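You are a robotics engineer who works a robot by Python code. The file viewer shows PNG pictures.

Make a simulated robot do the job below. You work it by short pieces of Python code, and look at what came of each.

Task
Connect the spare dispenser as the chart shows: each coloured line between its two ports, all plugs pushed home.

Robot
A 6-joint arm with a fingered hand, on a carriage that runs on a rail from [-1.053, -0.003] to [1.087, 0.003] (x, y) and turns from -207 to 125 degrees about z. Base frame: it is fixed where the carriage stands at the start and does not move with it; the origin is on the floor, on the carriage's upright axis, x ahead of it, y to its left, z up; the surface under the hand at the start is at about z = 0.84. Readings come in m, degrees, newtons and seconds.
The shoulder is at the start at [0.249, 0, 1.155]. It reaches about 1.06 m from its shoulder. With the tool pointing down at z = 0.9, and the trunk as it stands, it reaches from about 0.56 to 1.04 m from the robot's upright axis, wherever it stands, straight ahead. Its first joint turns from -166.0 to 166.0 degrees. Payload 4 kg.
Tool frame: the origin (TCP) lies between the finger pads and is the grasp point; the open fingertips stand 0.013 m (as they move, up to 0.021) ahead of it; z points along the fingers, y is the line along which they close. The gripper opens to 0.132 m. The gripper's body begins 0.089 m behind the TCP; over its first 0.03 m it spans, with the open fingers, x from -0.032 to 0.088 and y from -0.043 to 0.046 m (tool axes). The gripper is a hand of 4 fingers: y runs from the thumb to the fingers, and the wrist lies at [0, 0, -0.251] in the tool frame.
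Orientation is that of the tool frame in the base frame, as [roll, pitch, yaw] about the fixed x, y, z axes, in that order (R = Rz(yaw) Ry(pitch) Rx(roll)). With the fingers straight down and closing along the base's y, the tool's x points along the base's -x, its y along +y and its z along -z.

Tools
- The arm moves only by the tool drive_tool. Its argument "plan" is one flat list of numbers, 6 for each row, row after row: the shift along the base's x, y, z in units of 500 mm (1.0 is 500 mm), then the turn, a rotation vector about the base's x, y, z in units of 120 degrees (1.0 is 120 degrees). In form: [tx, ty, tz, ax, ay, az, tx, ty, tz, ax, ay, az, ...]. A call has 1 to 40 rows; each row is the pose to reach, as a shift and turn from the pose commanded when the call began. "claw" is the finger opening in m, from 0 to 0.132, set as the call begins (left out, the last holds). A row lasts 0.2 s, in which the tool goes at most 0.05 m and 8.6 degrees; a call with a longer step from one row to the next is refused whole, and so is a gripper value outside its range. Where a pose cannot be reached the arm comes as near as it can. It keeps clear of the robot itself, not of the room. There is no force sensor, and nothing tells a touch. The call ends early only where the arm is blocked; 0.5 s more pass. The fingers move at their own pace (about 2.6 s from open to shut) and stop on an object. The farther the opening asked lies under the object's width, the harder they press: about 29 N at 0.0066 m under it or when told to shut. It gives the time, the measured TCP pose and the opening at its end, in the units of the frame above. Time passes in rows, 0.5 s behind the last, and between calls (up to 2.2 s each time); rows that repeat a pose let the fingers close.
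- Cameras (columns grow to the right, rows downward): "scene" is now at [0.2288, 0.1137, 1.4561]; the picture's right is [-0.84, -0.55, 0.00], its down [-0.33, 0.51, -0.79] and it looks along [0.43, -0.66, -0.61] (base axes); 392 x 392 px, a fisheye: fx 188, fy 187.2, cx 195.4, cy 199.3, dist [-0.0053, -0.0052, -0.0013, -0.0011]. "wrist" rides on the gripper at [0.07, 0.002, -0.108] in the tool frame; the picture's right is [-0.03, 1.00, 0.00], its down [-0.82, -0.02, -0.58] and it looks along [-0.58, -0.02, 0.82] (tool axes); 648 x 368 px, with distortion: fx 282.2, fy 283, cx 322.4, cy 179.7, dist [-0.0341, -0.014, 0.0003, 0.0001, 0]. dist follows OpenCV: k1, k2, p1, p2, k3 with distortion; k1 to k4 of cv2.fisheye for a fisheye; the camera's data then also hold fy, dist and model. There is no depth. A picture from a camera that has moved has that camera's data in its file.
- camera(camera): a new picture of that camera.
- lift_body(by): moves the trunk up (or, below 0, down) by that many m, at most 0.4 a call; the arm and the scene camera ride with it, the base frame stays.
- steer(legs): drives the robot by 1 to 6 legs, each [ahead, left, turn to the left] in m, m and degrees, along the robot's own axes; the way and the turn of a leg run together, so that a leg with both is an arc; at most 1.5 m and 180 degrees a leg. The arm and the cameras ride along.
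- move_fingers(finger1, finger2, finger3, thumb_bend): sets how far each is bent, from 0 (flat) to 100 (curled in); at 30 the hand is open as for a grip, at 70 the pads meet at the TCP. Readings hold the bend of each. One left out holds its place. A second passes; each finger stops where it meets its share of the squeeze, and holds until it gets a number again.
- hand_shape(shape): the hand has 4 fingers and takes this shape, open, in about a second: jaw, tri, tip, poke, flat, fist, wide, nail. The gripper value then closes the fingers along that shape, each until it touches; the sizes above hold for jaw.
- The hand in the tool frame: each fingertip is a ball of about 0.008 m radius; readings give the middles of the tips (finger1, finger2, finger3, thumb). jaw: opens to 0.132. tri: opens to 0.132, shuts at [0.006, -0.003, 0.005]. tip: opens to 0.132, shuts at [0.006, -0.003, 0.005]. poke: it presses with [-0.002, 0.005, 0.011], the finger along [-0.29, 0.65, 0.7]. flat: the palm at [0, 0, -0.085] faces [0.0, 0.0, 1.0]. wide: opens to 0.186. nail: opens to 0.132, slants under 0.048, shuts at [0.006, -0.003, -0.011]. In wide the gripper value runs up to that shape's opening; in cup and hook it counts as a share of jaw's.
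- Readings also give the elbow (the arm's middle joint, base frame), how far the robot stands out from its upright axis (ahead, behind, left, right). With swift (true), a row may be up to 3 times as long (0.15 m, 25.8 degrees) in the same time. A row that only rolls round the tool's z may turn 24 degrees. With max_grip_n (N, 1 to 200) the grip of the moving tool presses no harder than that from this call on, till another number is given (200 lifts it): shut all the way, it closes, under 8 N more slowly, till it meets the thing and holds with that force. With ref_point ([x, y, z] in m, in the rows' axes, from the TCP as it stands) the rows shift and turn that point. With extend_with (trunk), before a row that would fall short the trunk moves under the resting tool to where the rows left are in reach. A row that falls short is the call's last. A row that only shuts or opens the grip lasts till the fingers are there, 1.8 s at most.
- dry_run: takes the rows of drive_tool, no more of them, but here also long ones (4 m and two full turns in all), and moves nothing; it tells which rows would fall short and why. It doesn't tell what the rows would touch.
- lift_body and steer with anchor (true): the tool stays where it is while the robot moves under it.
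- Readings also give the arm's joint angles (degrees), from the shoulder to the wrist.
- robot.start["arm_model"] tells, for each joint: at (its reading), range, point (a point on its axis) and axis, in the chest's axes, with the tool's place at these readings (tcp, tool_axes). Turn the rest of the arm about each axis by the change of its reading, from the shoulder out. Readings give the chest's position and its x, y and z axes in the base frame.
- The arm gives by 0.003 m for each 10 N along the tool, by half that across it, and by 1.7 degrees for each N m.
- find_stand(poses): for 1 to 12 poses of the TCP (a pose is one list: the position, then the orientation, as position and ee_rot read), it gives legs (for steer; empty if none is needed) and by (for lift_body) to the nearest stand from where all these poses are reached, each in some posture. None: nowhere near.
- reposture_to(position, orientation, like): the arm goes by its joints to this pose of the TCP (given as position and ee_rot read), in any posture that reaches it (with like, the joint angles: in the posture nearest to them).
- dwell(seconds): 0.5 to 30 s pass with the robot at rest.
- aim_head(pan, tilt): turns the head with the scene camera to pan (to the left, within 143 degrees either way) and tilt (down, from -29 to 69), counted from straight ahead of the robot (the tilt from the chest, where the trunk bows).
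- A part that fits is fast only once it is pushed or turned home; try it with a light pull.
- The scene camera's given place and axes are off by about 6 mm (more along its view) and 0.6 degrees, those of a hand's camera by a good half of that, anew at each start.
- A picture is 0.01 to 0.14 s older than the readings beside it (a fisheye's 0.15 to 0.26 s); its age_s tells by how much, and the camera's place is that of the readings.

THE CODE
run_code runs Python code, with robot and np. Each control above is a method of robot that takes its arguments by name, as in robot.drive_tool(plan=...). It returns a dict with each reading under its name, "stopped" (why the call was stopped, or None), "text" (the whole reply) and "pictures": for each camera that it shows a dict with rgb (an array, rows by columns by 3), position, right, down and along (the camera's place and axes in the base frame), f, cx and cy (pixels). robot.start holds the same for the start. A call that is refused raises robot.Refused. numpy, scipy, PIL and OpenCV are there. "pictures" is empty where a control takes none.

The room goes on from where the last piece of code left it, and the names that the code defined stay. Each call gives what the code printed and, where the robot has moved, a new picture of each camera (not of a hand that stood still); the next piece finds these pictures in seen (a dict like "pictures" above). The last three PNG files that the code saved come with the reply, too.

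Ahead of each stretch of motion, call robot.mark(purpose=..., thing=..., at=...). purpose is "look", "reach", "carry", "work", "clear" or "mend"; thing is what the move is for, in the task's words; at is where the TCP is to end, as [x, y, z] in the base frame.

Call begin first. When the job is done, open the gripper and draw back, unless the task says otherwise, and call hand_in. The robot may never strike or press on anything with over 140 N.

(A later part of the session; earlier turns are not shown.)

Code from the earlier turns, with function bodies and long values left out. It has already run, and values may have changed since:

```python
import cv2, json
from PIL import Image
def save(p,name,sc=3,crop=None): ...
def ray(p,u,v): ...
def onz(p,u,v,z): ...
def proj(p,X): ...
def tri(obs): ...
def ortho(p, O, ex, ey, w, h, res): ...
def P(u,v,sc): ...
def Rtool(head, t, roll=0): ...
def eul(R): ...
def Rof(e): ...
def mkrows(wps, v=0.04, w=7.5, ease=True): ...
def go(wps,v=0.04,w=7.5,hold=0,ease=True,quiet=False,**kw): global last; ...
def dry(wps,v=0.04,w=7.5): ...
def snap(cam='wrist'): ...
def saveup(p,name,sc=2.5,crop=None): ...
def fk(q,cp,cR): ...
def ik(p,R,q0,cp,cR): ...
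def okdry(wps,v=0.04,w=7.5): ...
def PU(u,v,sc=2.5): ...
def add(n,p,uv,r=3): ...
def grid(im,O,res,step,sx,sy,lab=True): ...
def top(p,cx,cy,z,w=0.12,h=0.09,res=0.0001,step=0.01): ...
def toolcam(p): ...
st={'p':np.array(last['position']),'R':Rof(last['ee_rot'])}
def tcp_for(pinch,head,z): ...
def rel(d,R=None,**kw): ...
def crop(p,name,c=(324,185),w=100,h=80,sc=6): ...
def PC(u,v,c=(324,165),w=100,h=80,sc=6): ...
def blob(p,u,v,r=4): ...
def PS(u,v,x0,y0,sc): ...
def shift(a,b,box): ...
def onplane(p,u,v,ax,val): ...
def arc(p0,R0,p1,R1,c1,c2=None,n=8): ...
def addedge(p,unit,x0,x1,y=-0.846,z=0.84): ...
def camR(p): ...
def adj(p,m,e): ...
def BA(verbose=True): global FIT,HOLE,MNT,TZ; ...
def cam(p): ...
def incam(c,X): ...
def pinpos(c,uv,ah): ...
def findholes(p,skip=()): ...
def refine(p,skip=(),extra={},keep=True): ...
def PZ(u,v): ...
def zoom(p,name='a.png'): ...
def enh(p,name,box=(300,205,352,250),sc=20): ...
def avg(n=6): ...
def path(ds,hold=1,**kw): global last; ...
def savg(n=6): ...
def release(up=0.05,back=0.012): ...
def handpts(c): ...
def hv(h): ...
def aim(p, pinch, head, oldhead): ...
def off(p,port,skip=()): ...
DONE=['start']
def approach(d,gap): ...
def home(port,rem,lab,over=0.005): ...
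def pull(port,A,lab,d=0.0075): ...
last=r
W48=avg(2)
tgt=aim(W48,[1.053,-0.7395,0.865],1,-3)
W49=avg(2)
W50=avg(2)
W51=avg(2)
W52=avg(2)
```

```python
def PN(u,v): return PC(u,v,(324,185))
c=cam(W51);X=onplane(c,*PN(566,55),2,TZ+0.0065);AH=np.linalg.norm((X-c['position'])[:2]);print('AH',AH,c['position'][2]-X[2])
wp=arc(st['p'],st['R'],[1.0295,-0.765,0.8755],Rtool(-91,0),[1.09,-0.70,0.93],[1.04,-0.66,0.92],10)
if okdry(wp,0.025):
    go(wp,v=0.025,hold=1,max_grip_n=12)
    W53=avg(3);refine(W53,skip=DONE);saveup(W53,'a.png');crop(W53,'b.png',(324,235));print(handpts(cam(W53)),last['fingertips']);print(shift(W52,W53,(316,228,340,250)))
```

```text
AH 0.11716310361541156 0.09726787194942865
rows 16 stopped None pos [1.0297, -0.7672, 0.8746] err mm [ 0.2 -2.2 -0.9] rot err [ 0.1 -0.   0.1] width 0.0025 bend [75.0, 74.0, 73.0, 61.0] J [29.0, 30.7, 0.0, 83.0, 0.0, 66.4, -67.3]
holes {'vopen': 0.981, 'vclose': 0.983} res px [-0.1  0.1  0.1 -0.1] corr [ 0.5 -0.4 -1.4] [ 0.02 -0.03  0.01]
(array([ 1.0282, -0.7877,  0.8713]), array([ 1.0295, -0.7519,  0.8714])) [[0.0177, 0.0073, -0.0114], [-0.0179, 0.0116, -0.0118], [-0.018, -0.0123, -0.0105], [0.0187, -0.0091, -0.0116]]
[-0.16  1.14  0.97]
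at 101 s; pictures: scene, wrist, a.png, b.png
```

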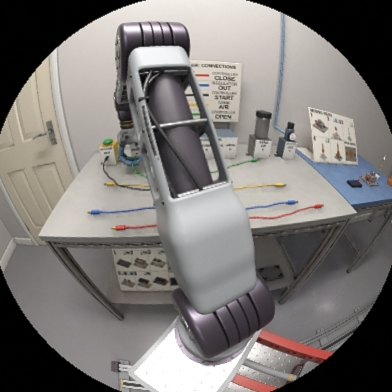

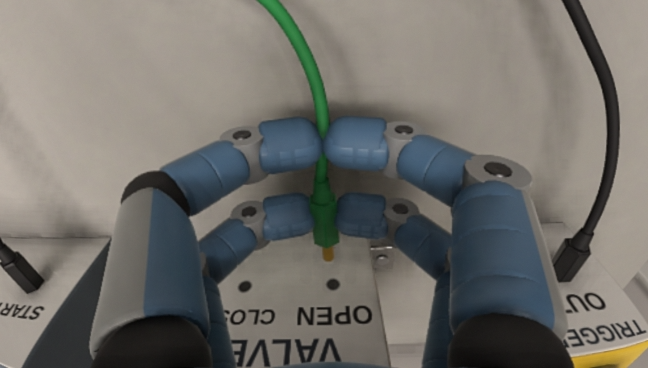

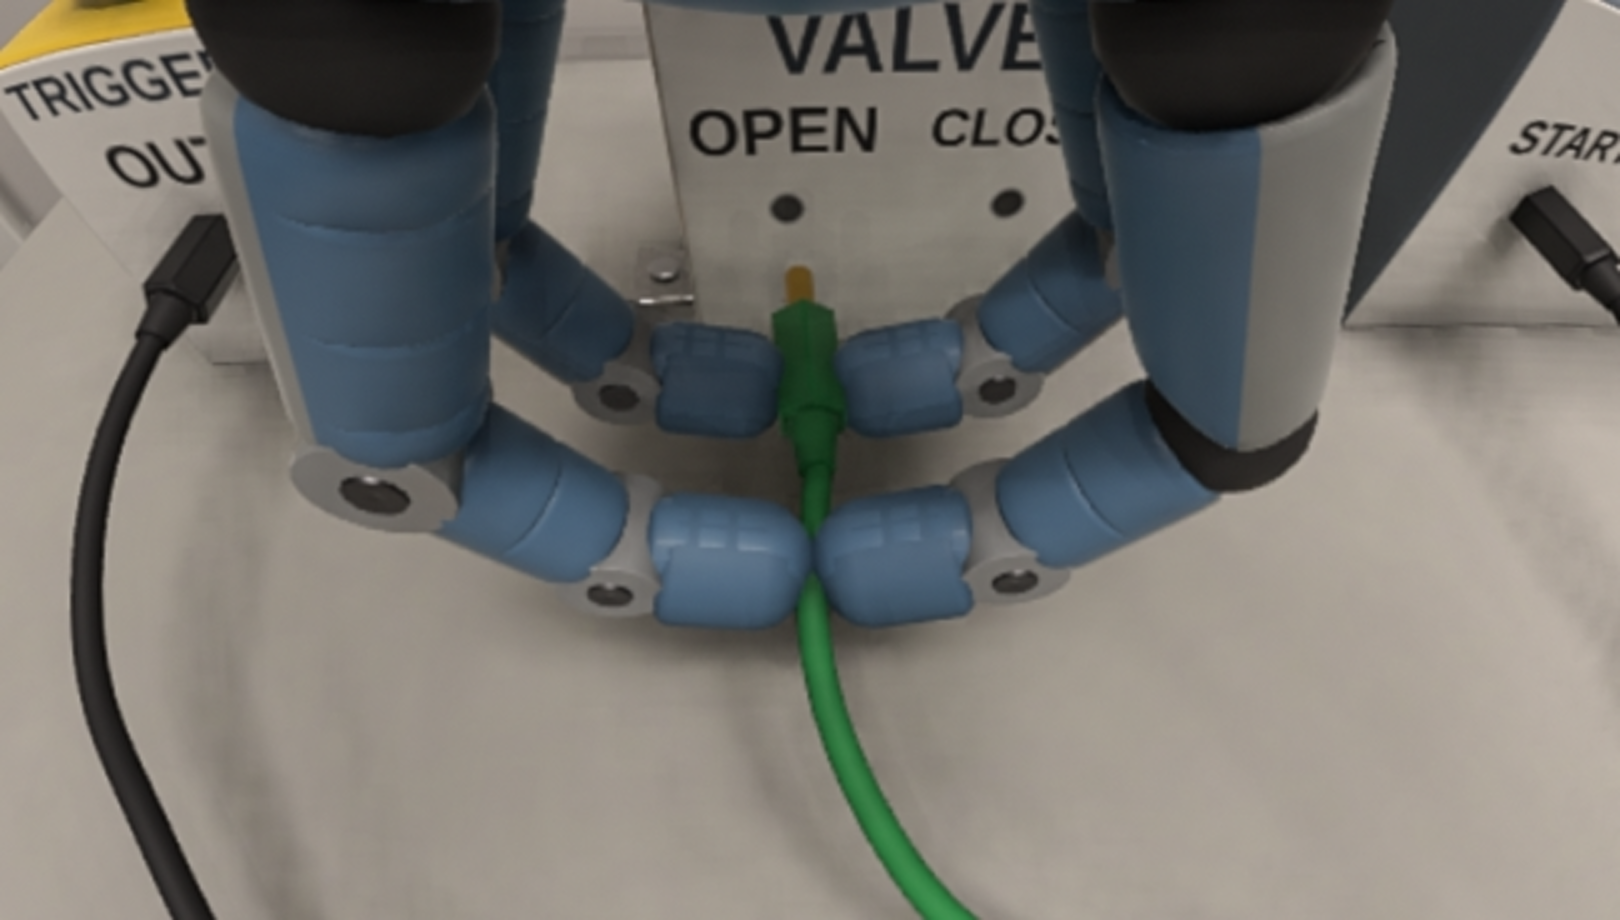

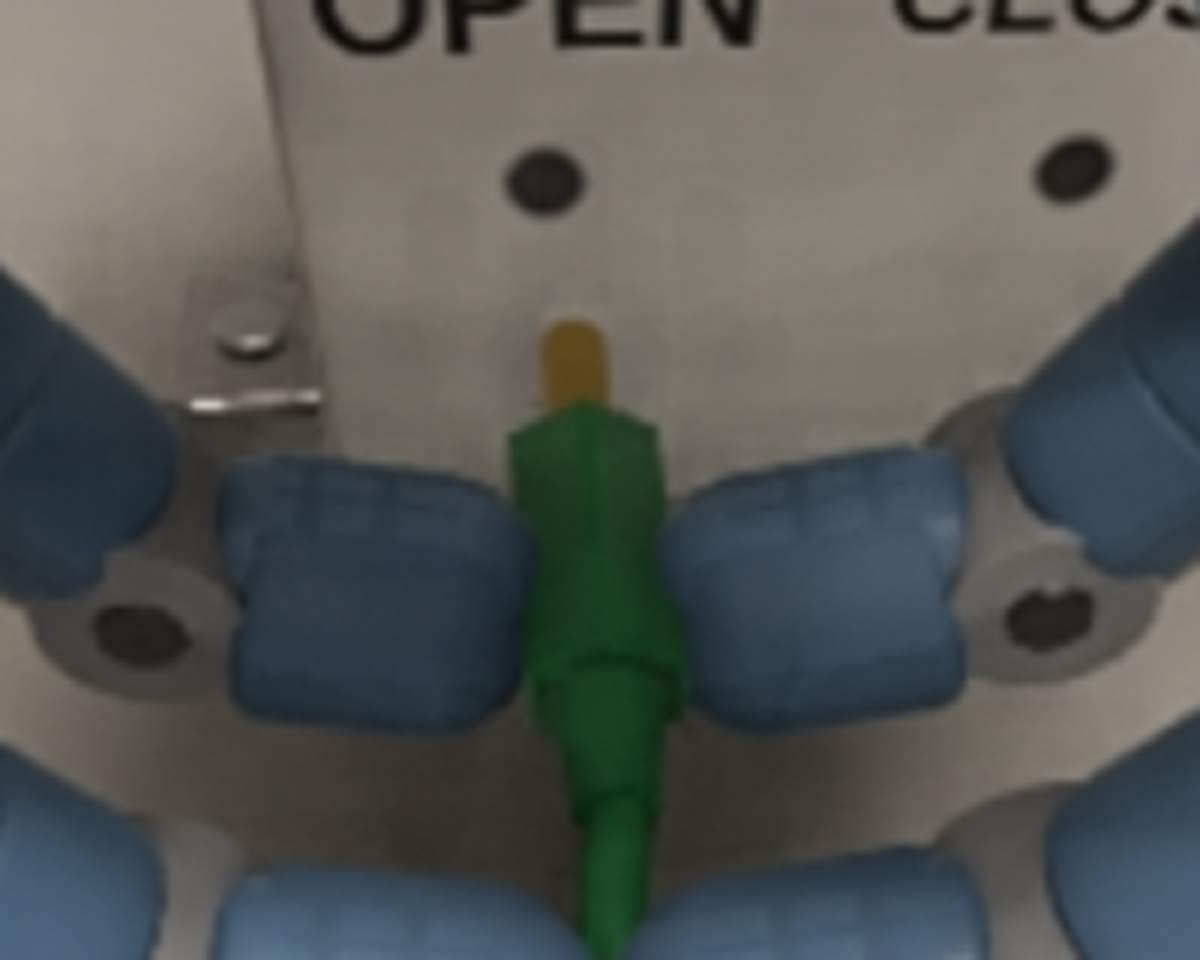

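```python
def findpin(p,v0=243,v1=275):
    k=8;im=cv2.resize(p['rgb'][v0:v1,310:346].astype(np.float32),None,fx=k,fy=k,interpolation=cv2.INTER_CUBIC)
    g=(im[...,0]-im[...,2])/(im.sum(2)+20)
    hi=np.percentile(g,95);lo=np.median(g[-40:]);m=(g>(hi+lo)/2).astype(np.uint8)
    n,L,S,_=cv2.connectedComponentsWithStats(m);m=L==1+np.argmax(S[1:,4])
    rows=np.where(m.sum(1)>=2*k)[0];e=rows.max()
    seg=m[e-8*k:e-4*k];w=seg.sum(1).mean()/k;u=np.nonzero(seg)[1].mean()
    return (310+(u+.5)/k-.5, v0+(e+1)/k-.5-5.2),w
def zoom(p,name='a.png'): crop(p,name,(326,245),60,48,10)
PIN,w=findpin(W53);print(PIN,w,PC(574,352,(324,235)),findpin(W51))
c=cam(W51);X=onplane(c,*findpin(W51)[0],2,TZ+0.0065);AH=np.linalg.norm((X-c['position'])[:2]);print('AH',AH)
c=cam(W53);Xp=pinpos(c,PIN,AH);a=onplane(c,*PC(585,400,(324,235)),2,Xp[2]+0.0065);b=onplane(c,*PC(603,655,(324,235)),2,Xp[2]+0.0065)
print('yaw',np.degrees(np.arctan2(*(a-b)[1::-1])),np.linalg.norm(a-b))
d=off(W53,'vopen')
approach(d,0.0065)
W54=avg(3);refine(W54,skip=DONE);zoom(W54);print(findpin(W54));d=off(W54,'vopen')
```

```text
(np.float64(327.8915391321193), np.float64(255.425)) 10.08203125 (327.75, 255.75) ((np.float64(328.9699913227921), np.float64(254.675)), np.float64(10.12890625))
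AH 0.11670713696524244
yaw -89.26999611944683 0.026354543767237365
to go (x,y,z) mm [  1.8 -27.9  -2.1] hole px [332.4273 284.0032] pin px (np.float64(327.8915391321193), np.float64(255.425))
stopped None cmd [ 1.0313 -0.7864  0.8734] pos [1.0298, -0.7864, 0.8715] rot [180.0, -0.1, 89.1] width 0.0025 bend [75.0, 74.0, 73.0, 61.0]
holes {'vopen': 0.979} res px [-0.  0.] corr [-0.2 -0.1  0.2] [-0.  0. -0.]
((np.float64(327.86528846153846), np.float64(255.3)), np.float64(10.15625))
to go (x,y,z) mm [ 0.9 -8.6  2.1] hole px [330.0559 269.2055] pin px (np.float64(327.8915391321193), np.float64(255.425))
at 102 s; pictures: scene, wrist, a.png
```

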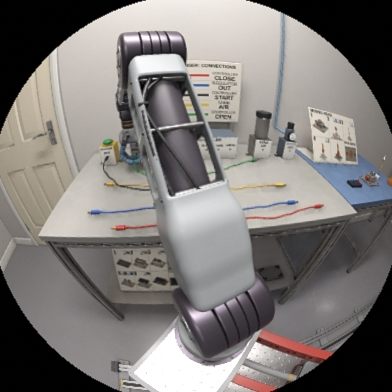

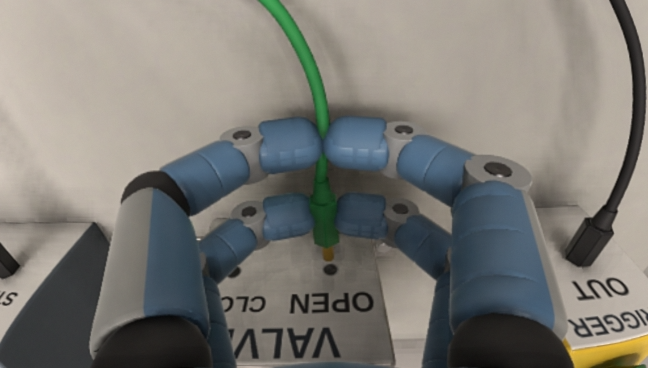

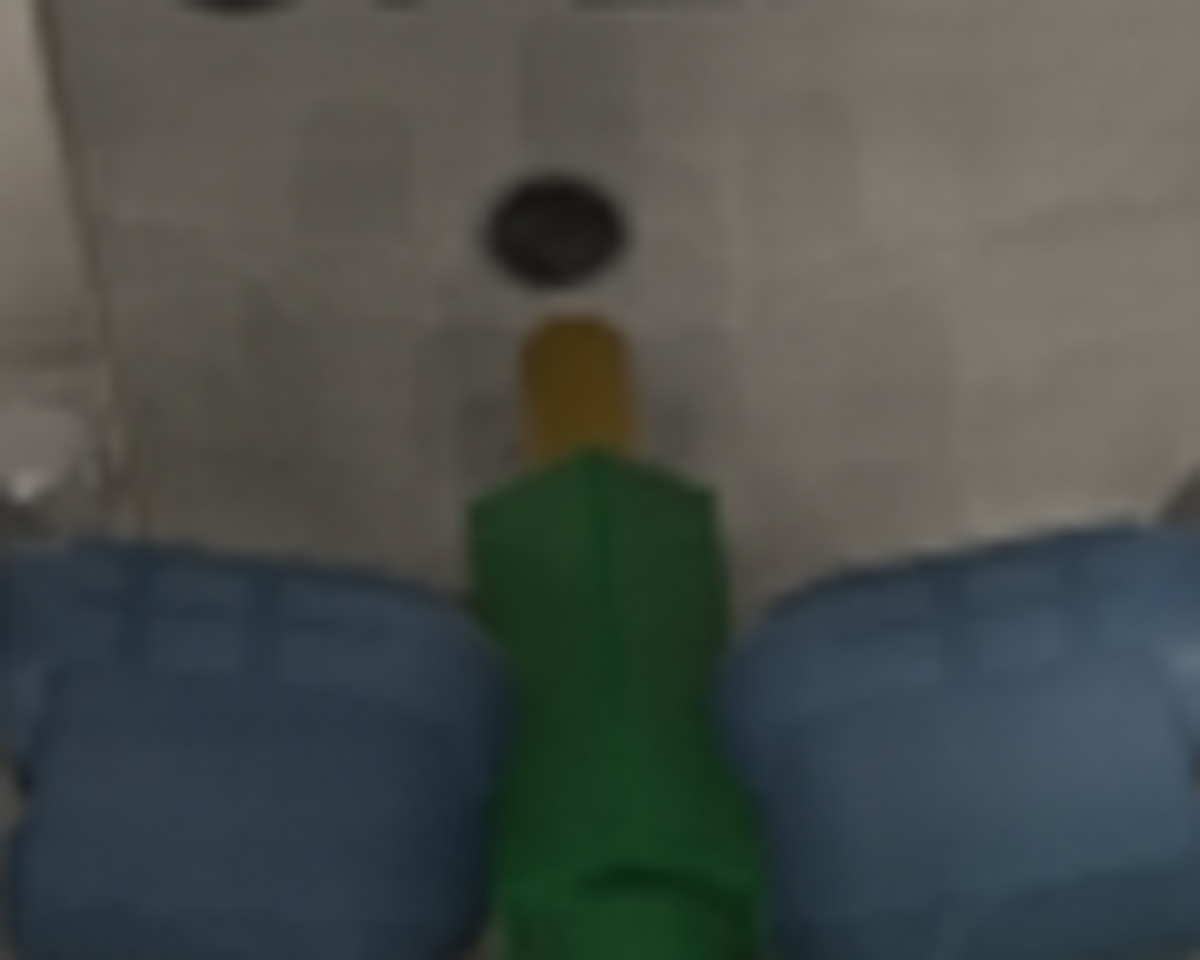

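```python
robot.mark(purpose="work",thing="green plug into valve OPEN",at=[1.032,-0.808,0.875])
path([[0.0009,-0.002,0.0018],[0.0009,-0.0045,0.0018]],hold=1)
W55=avg(3);refine(W55,skip=DONE+['vopen'],keep=False);zoom(W55);d=off(W55,'vopen');print(handpts(cam(W55))[0]-st['p'])
```

```text
stopped None cmd [ 1.0322 -0.7909  0.8752] pos [1.0316, -0.7908, 0.8738] rot [-179.9, 0.0, 89.1] width 0.0025 bend [75.0, 74.0, 73.0, 61.0]
holes {} res px [] corr [0. 0. 0.] [0. 0. 0.]
to go (x,y,z) mm [ 0.4 -4.2 -0.9] hole px [328.8333 259.3412] pin px (np.float64(327.8915391321193), np.float64(255.425))
[-0.0027 -0.0207 -0.0053]
at 103 s; pictures: scene, wrist, a.png
```

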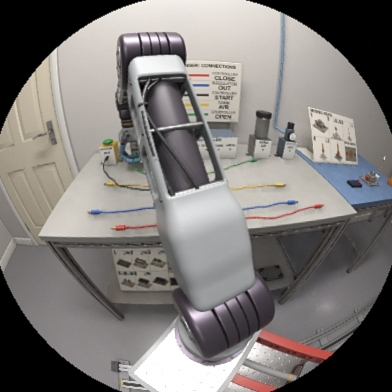

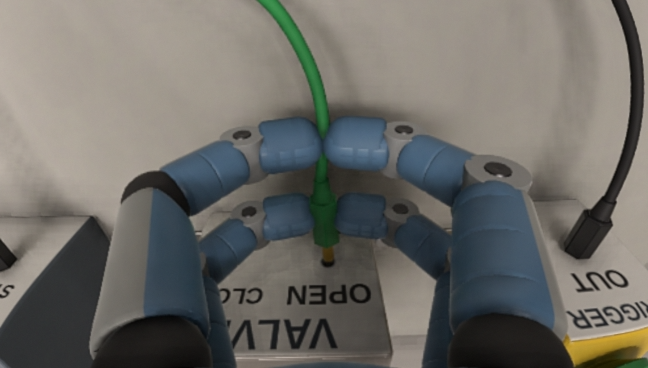

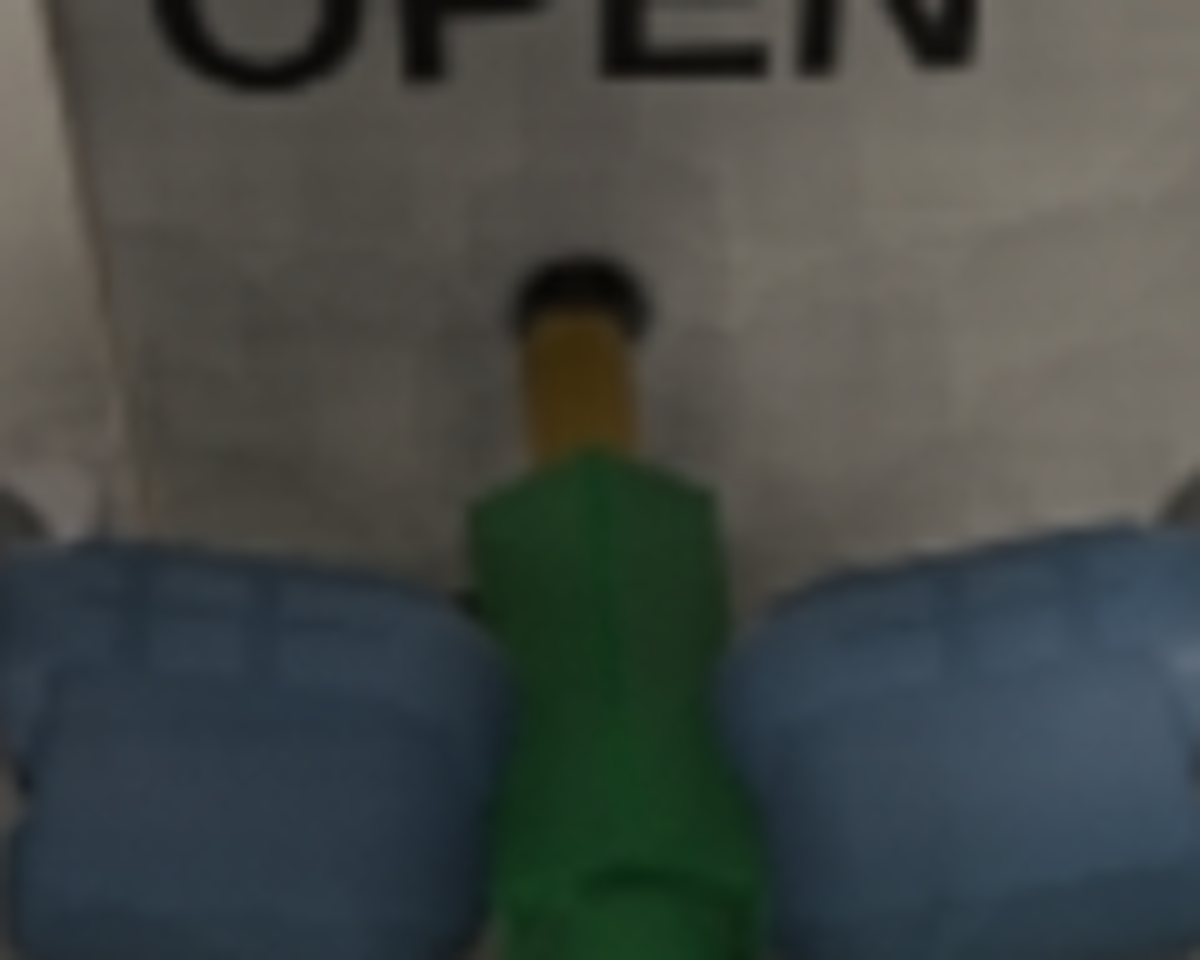

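```python
path([[0,-0.0025,0],[0,-0.005,0],[0,-0.008,0]],hold=0)
W56=avg(3);refine(W56,skip=DONE+['vopen'],keep=False);zoom(W56);d=off(W56,'vopen');print(shift(W55,W56,(314,228,340,248)),st['p'][1]-cam(W56)['position'][1])
```

```text
stopped None cmd [ 1.0322 -0.7989  0.8752] pos [1.0319, -0.7987, 0.8731] rot [-179.9, -0.1, 89.1] width 0.0025 bend [75.0, 74.0, 73.0, 61.0]
holes {} res px [] corr [0. 0. 0.] [0. 0. 0.]
to go (x,y,z) mm [ 0.9  2.4 -1. ] hole px [329.5433 250.891 ] pin px (np.float64(327.8915391321193), np.float64(255.425))
[-0.08 -0.06  0.98] -0.07006219626941079
at 104 s; pictures: scene, wrist, a.png
```

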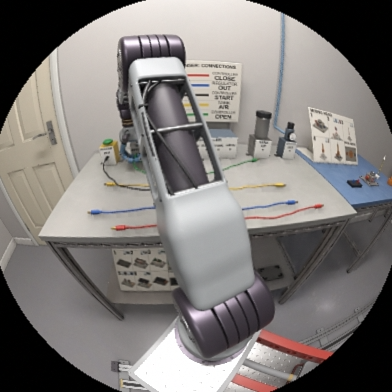

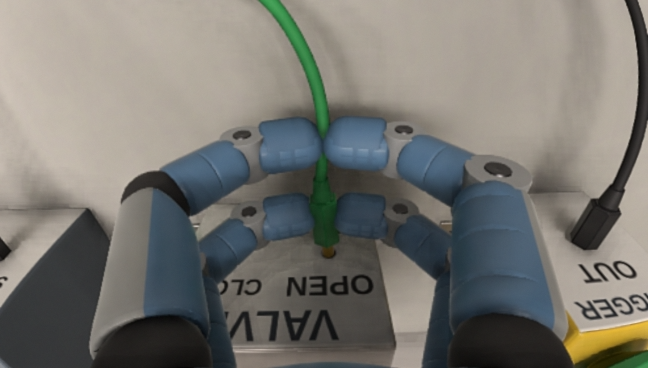

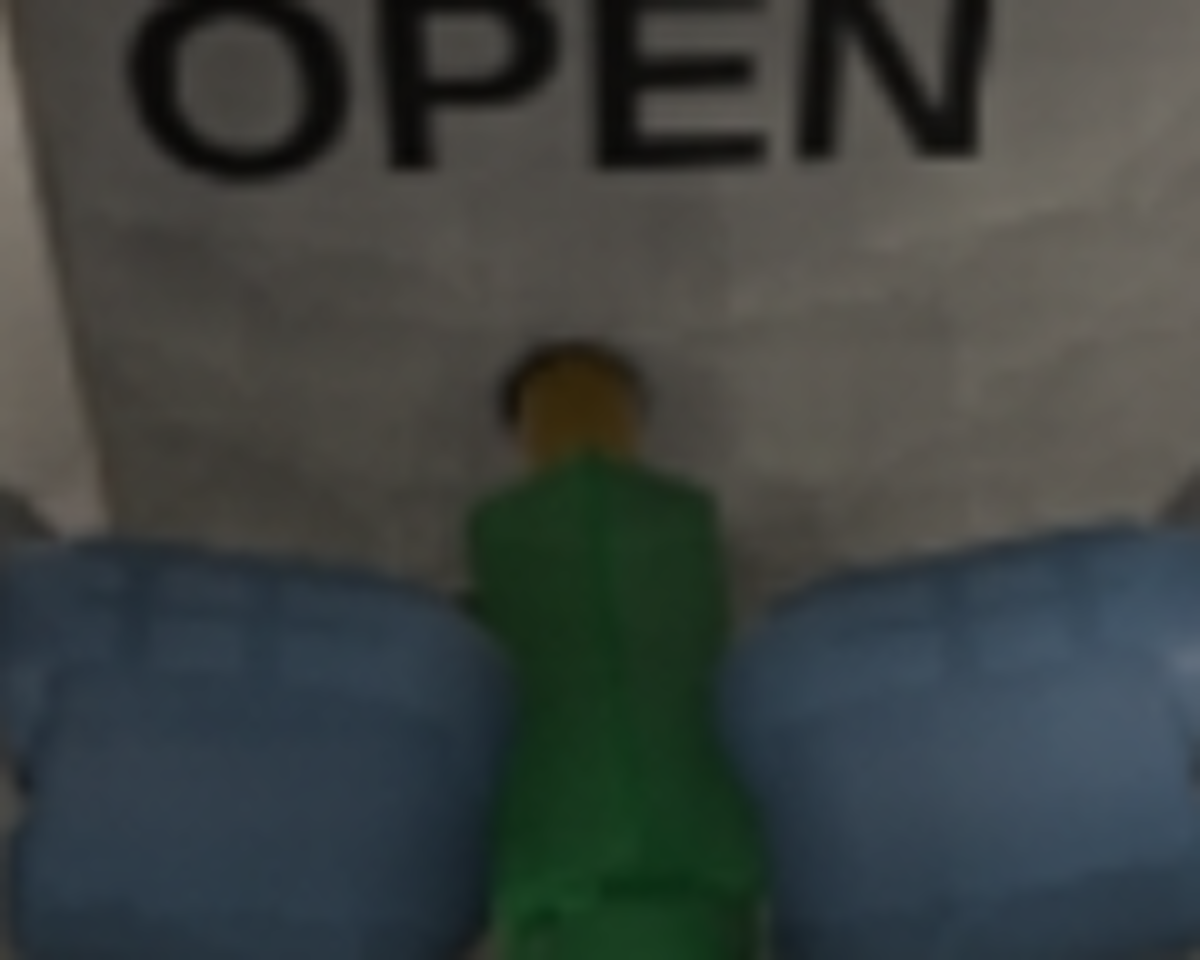

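```python
def home(port,rem,over=0.005,**kw):
    D=rem+over;n=int(np.ceil(D/0.003))
    path([[0,-D*k/n,0] for k in range(1,n+1)],hold=1,**kw)
    A=avg(3);refine(A,skip=DONE+[port],keep=False);zoom(A,'a.png');off(A,port)
    print('cmd-cam y',st['p'][1]-cam(A)['position'][1])
    return A
PB=(314,232,340,250)
def pull(port,A,lab,d=0.007):
    path([[0,d*0.45,0],[0,d*0.8,0],[0,d,0]],hold=1)
    B=avg(3);refine(B,skip=DONE+[port],keep=False);zoom(B,'b.png');off(B,port)
    print('cmd-cam y',st['p'][1]-cam(B)['position'][1],'plug',shift(A,B,PB),'label',shift(A,B,lab))
    return B
W57=home('vopen',0.010,max_grip_n=20);print(shift(W56,W57,PB),last['fingertips'])
```

```text
stopped None cmd [ 1.0322 -0.8139  0.8752] pos [1.0327, -0.8089, 0.8743] rot [-179.9, -0.2, 89.1] width 0.0019 bend [75.0, 74.0, 73.0, 86.0]
holes {} res px [] corr [0. 0. 0.] [0. 0. 0.]
to go (x,y,z) mm [-0.7 13.4 -1.1] hole px [325.5908 235.9446] pin px (np.float64(327.8915391321193), np.float64(255.425))
cmd-cam y -0.07406415235826758
[-1.63 -0.99  0.88] [[0.0177, 0.0073, -0.0114], [-0.0186, 0.0101, -0.0118], [-0.018, -0.0123, -0.0105], [0.0187, -0.0091, -0.0116]]
at 105 s; pictures: scene, wrist, a.png
```

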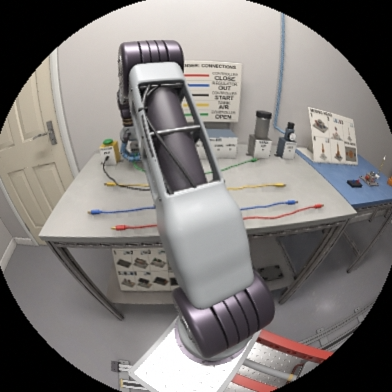

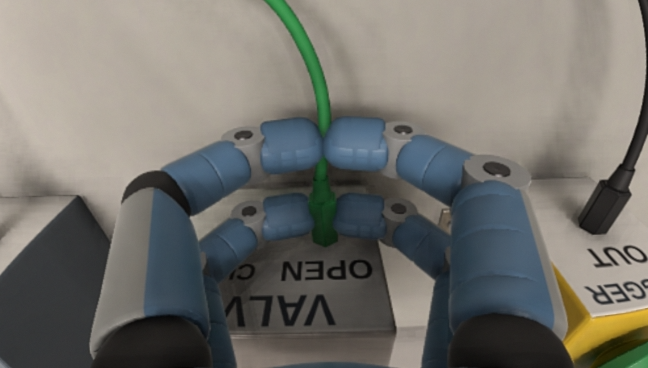

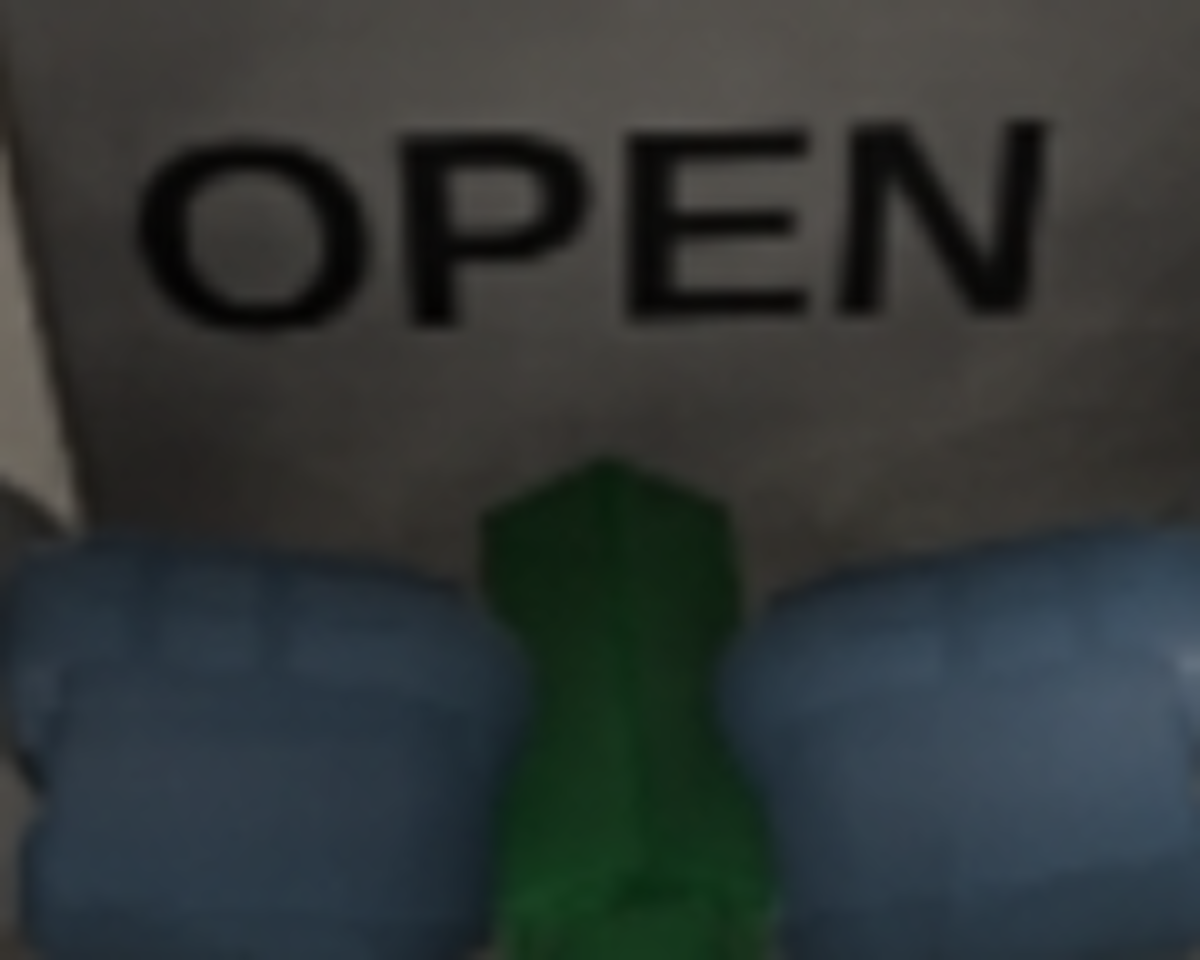

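```python
W58=pull('vopen',W57,(282,256,374,283),0.007)
S7=savg(4);Image.fromarray(top(S7,0.55,-0.65,0.846,0.7,0.5,0.0006,0.05)).save('c.png')
```

```text
stopped None cmd [ 1.0322 -0.8069  0.8752] pos [1.0324, -0.8084, 0.8731] rot [180.0, 0.0, 89.1] width 0.0019 bend [75.0, 74.0, 73.0, 86.0]
holes {} res px [] corr [0. 0. 0.] [0. 0. 0.]
to go (x,y,z) mm [-0.3 11.4 -0.2] hole px [326.4793 239.9804] pin px (np.float64(327.8915391321193), np.float64(255.425))
cmd-cam y -0.06906327626046238 plug [0.41 1.12 0.99] label [0.75 1.28 0.99]
at 106 s; pictures: scene, wrist, b.png, c.png
```

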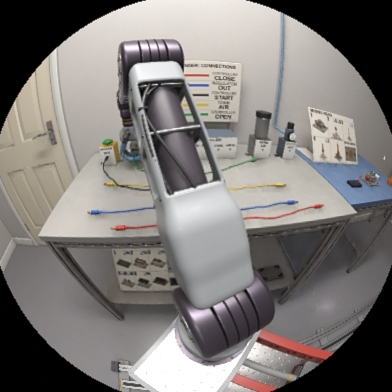

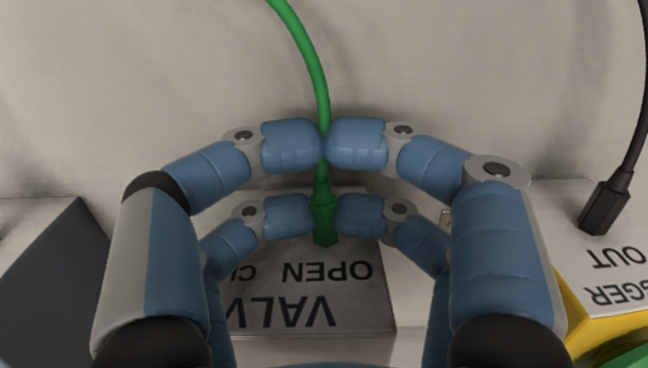

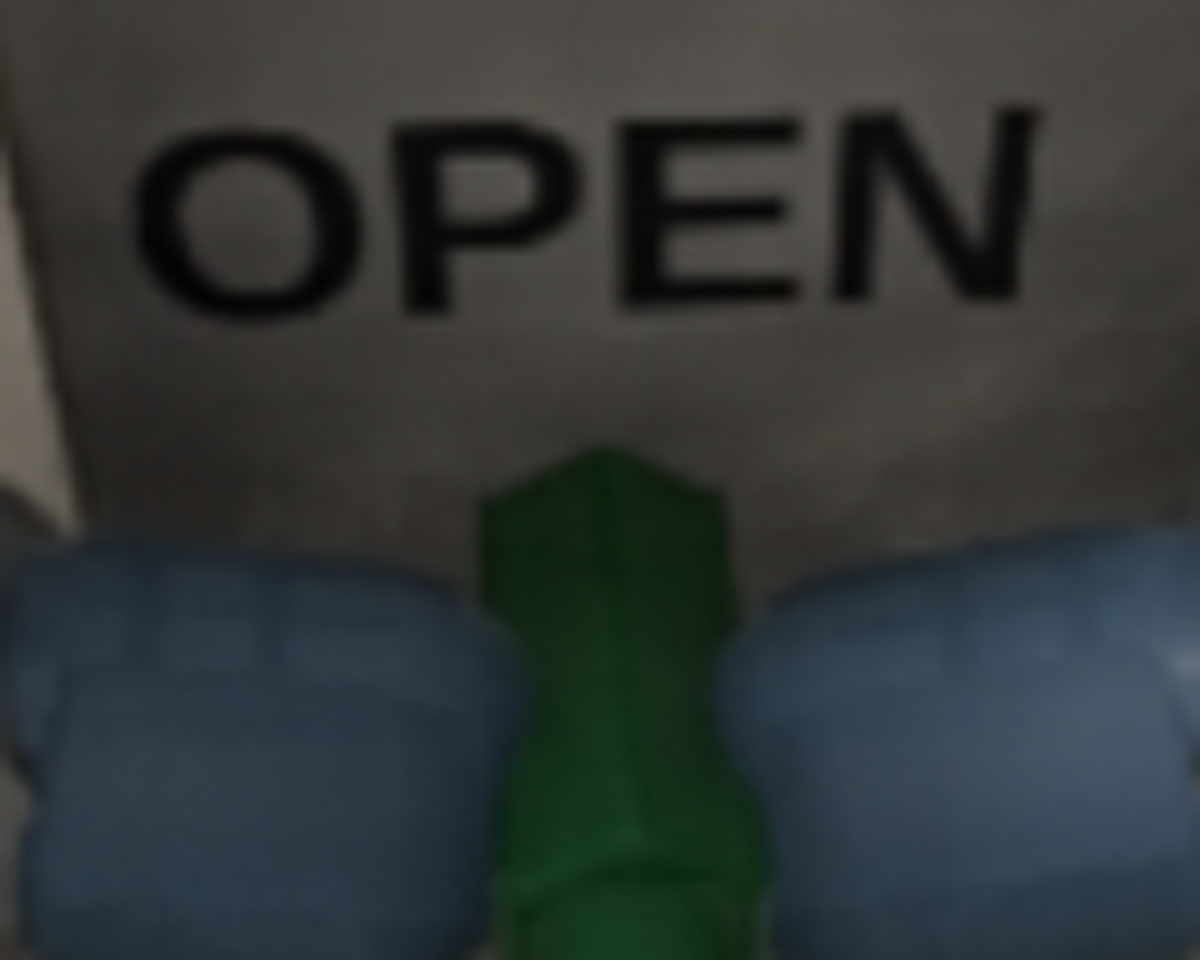

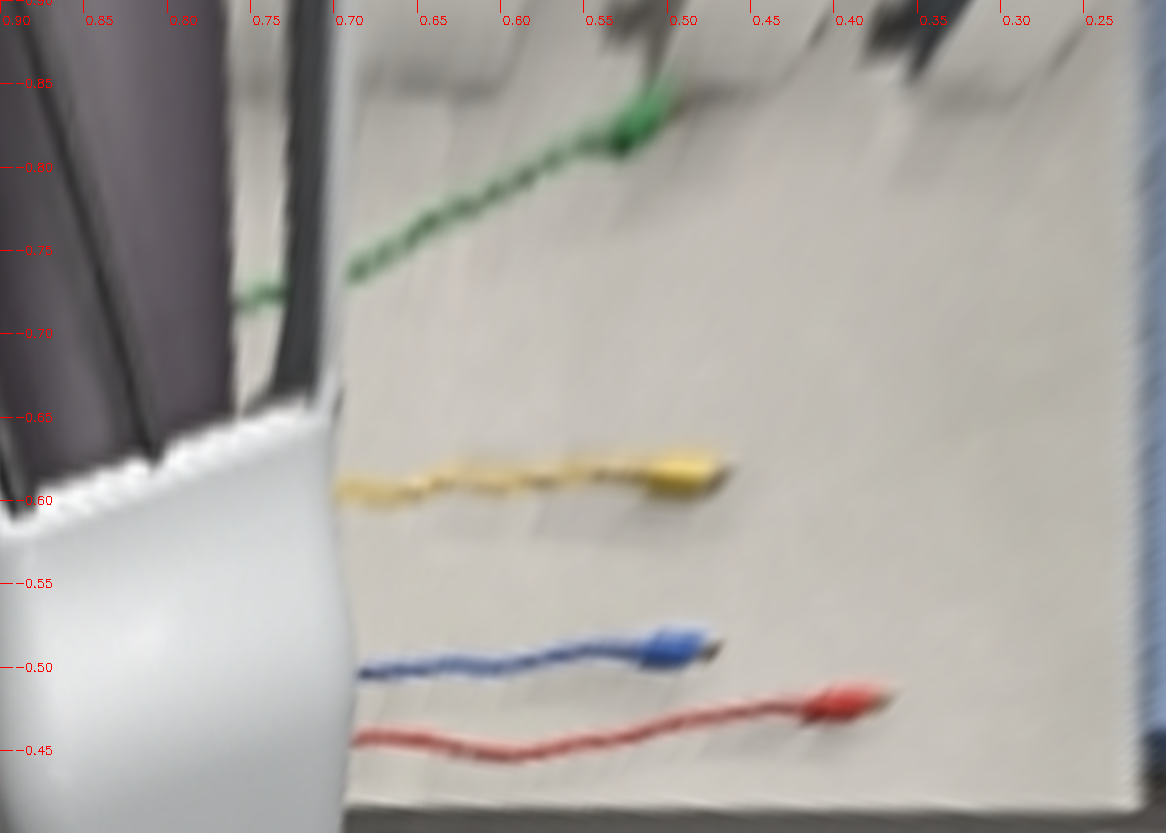

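```python
DONE.append('vopen')
def release(up=0.05,back=0.012,claw=0.023):
    robot.mark(purpose="clear",thing="let go of the seated plug",at=[float(a) for a in st['p']+[0,back,up]])
    path([[0,-0.0015,0],[0,-0.0015,0],[0,-0.0015,0],[0,0.001,0.008],[0,back*.6,up*.5],[0,back,up]],hold=0,claw=claw)
release()
W59=avg(2);saveup(W59,'b.png')
wp=arc(st['p'],st['R'],[0.555,-0.775,0.935],Rtool(-152,0),[0.98,-0.74,0.96],[0.65,-0.73,0.96],10)
if okdry(wp):
    robot.mark(purpose="reach",thing="near plug of the green line",at=[0.54,-0.805,0.84])
    go(wp)
    W60=avg(3);refine(W60,skip=DONE);saveup(W60,'a.png');print(last['fingertips'],handpts(cam(W60)))
    Image.fromarray(top(cam(W60),0.55,-0.82,TZ+0.0065,0.18,0.14,0.00015)).save('c.png')
```

```text
stopped None cmd [ 1.0322 -0.7949  0.9252] pos [1.0302, -0.7941, 0.922] rot [180.0, 0.0, 89.1] width 0.0235 bend [69.0, 69.0, 69.0, 53.0]
rows 14 stopped None pos [0.5538, -0.7756, 0.9336] err mm [-1.2 -0.6 -1.4] rot err [-0.2  0.1 -0.3] width 0.0235 bend [69.0, 69.0, 69.0, 53.0] J [74.1, 30.8, 0.0, 73.8, -0.1, 75.2, -51.0]
holes {'cair': 0.977, 'tank': 0.965} res px [-0.1 -0.1  0.2  0.2] corr [ 0.1 -1.   1.2] [-0.04  0.06  0.1 ]
[[0.0178, 0.0201, -0.0106], [-0.0175, 0.0202, -0.0112], [-0.0176, -0.0191, -0.0111], [0.0192, -0.0201, -0.0103]] (array([ 0.5355, -0.785 ,  0.9298]), array([ 0.5676, -0.7689,  0.9296]))
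at 111 s; pictures: scene, wrist, b.png, a.png, c.png
```

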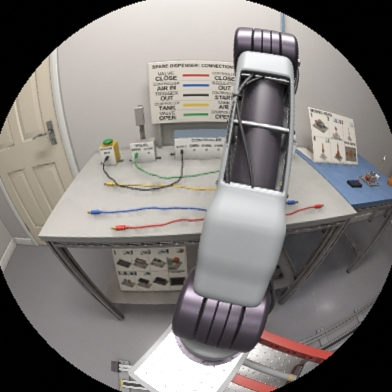

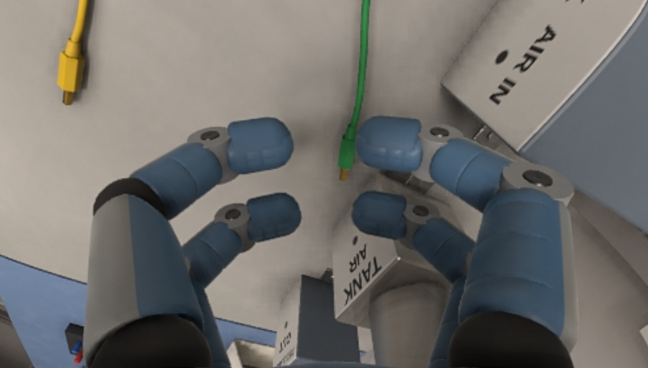

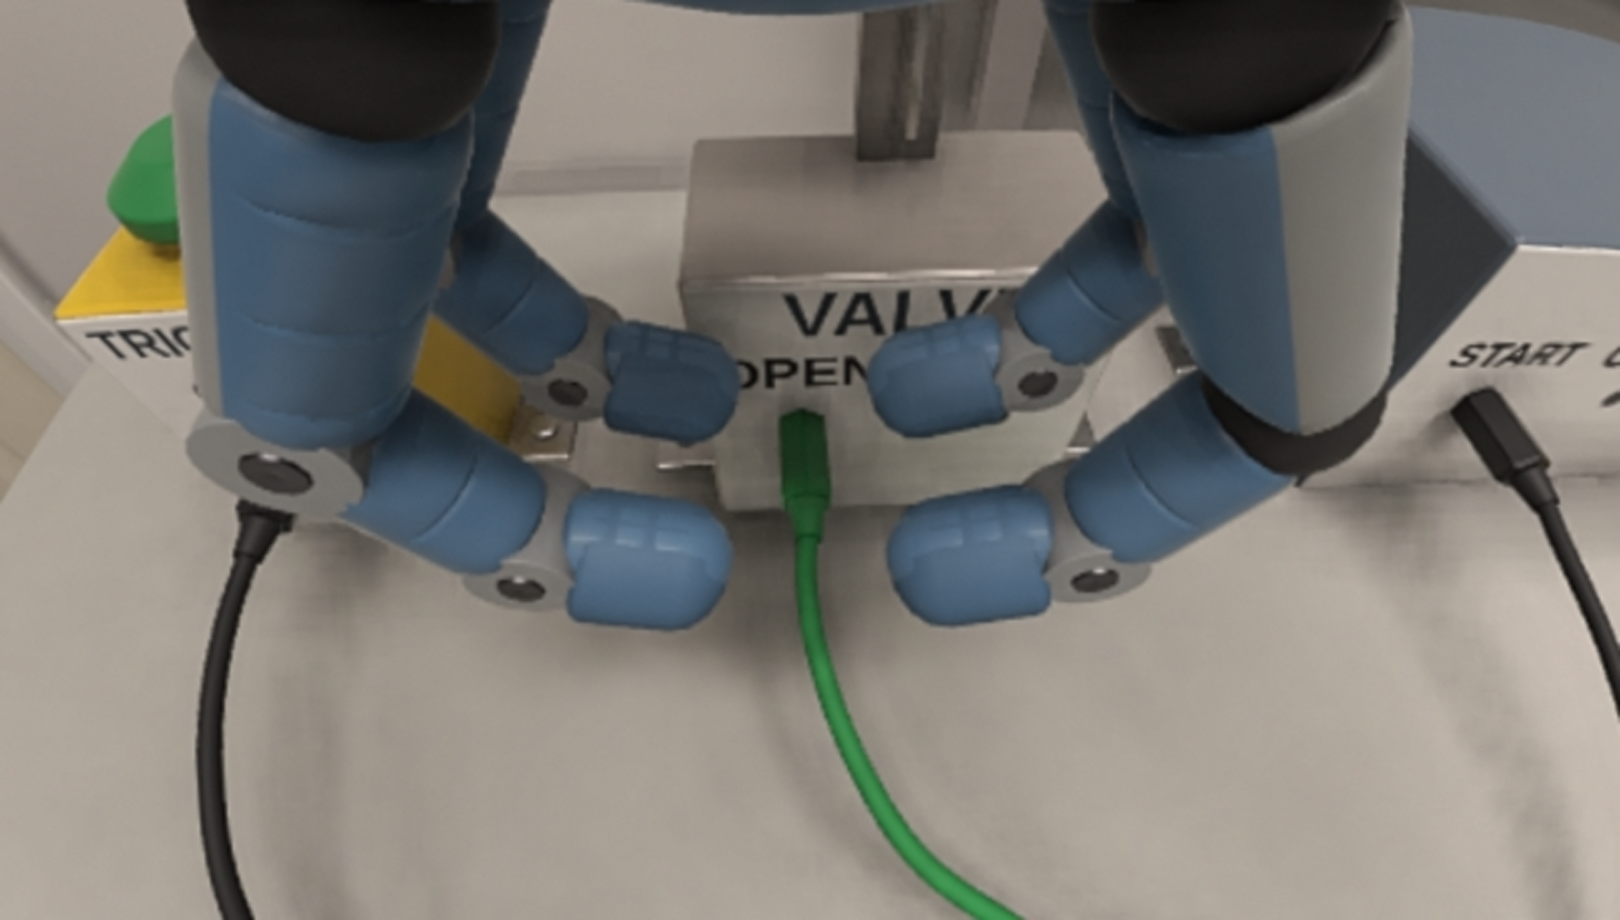

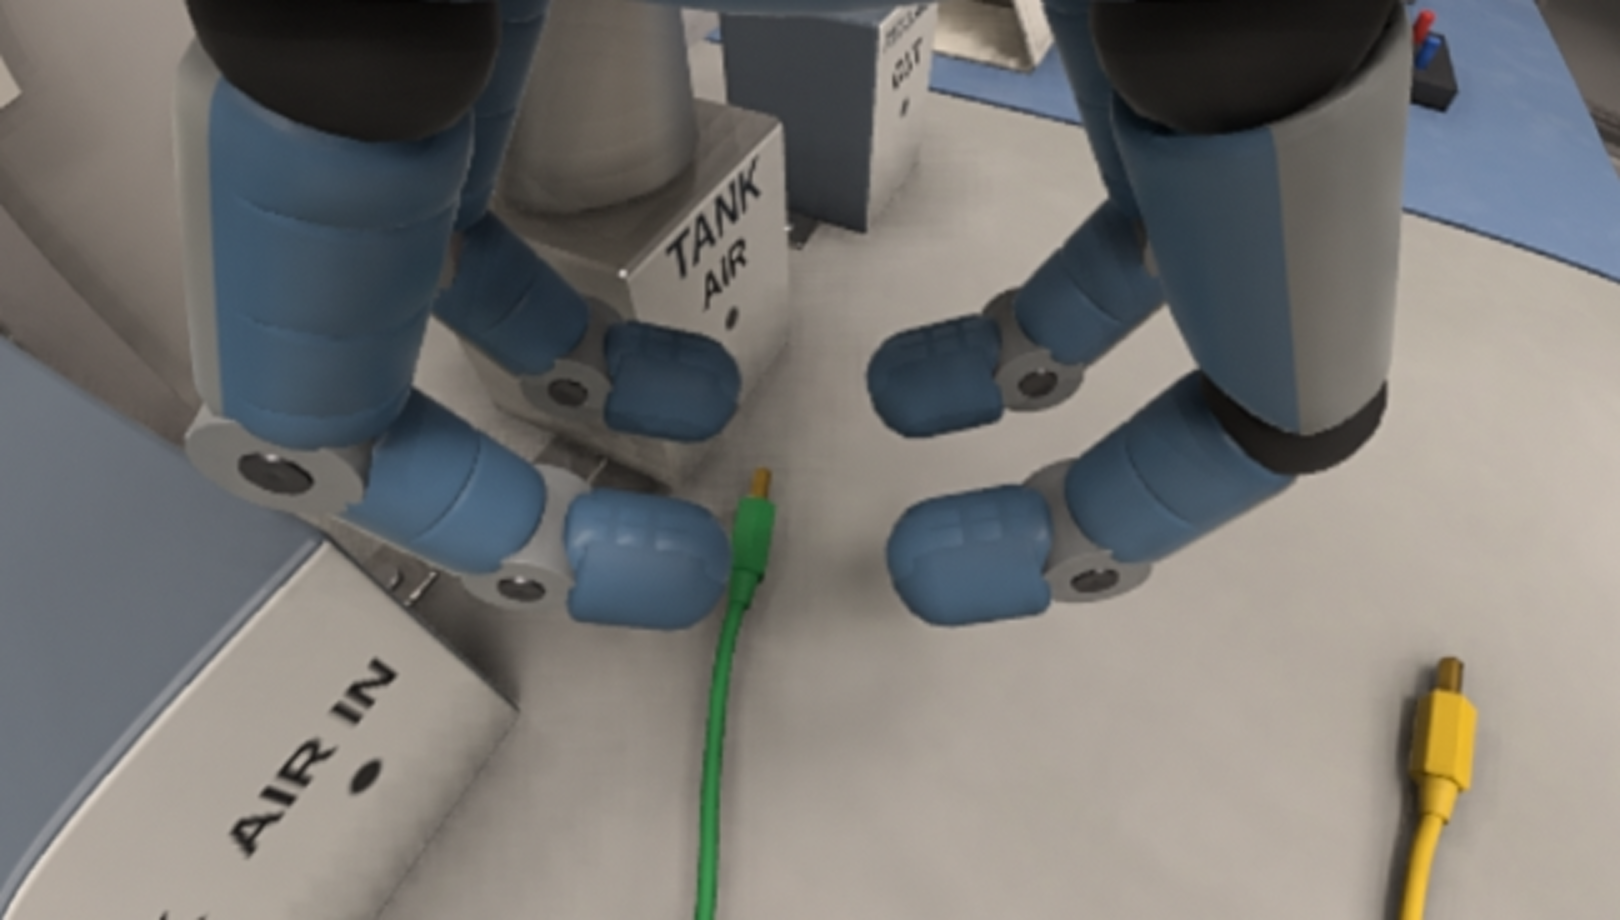

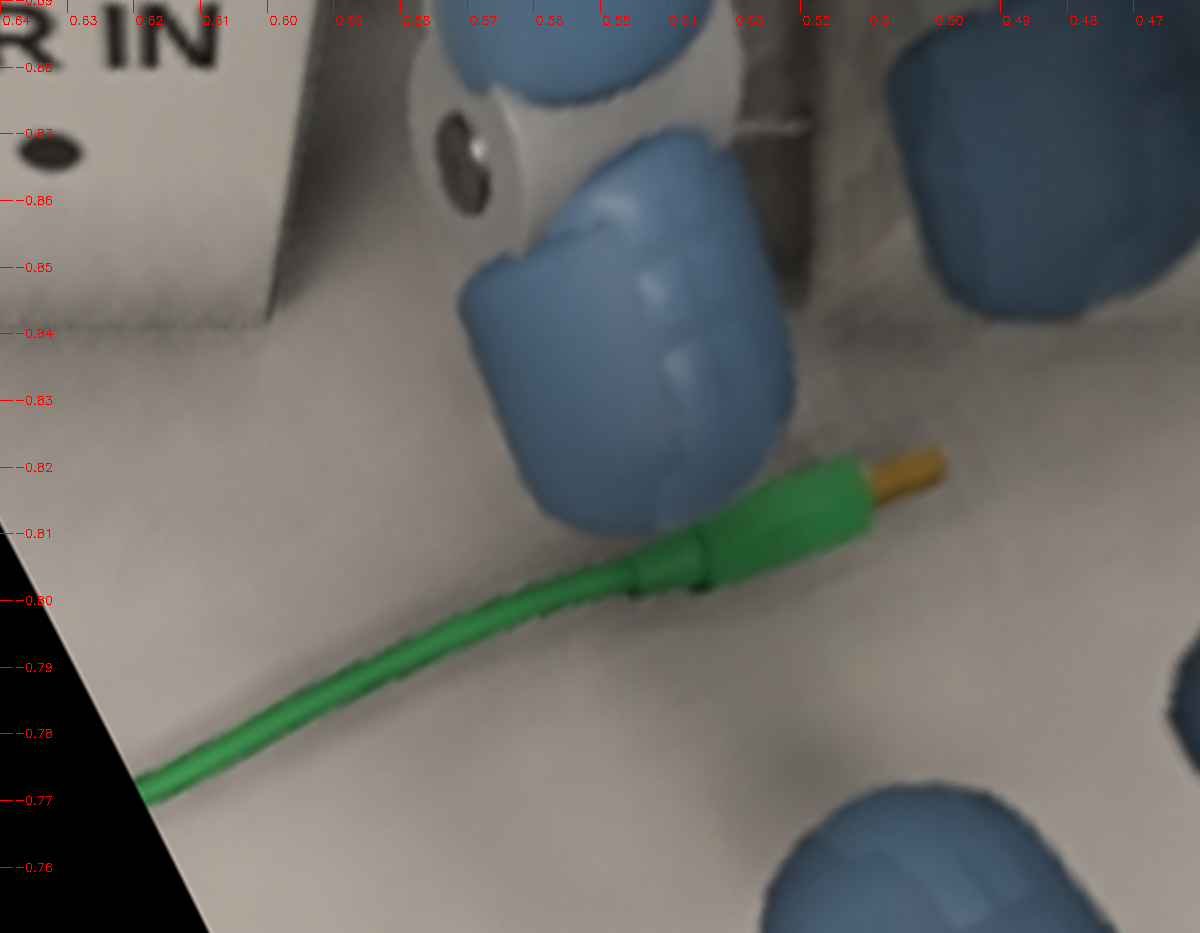

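```python
tgt=aim(W60,[0.5285,-0.8095,0.872],-165,-152);print(tgt)
R=Rtool(-165,0)
go([(np.r_[tgt[:2]+[0,0.002],0.935],R),(tgt,R)],v=0.015,w=6)
W61=avg(3);refine(W61,skip=DONE);saveup(W61,'a.png');print(handpts(cam(W61)))
Image.fromarray(top(cam(W61),0.55,-0.82,TZ+0.0065,0.12,0.09,0.0001)).save('c.png')
```

```text
[ 0.5495 -0.8033  0.8772]
rows 8 stopped None pos [0.5496, -0.8021, 0.8752] err mm [ 0.1  1.2 -2. ] rot err [-0.1  0.2 -0.1] width 0.0235 bend [69.0, 69.0, 69.0, 53.0] J [73.5, 36.5, 0.0, 73.0, -0.2, 70.3, -37.5]
holes {'tank': 0.951} res px [0.1 0. ] corr [ 0.3 -1.9  0.4] [-0.02  0.    0.03]
(array([ 0.5288, -0.8083,  0.8706]), array([ 0.5637, -0.7998,  0.8705]))
at 113 s; pictures: scene, wrist, a.png, c.png
```

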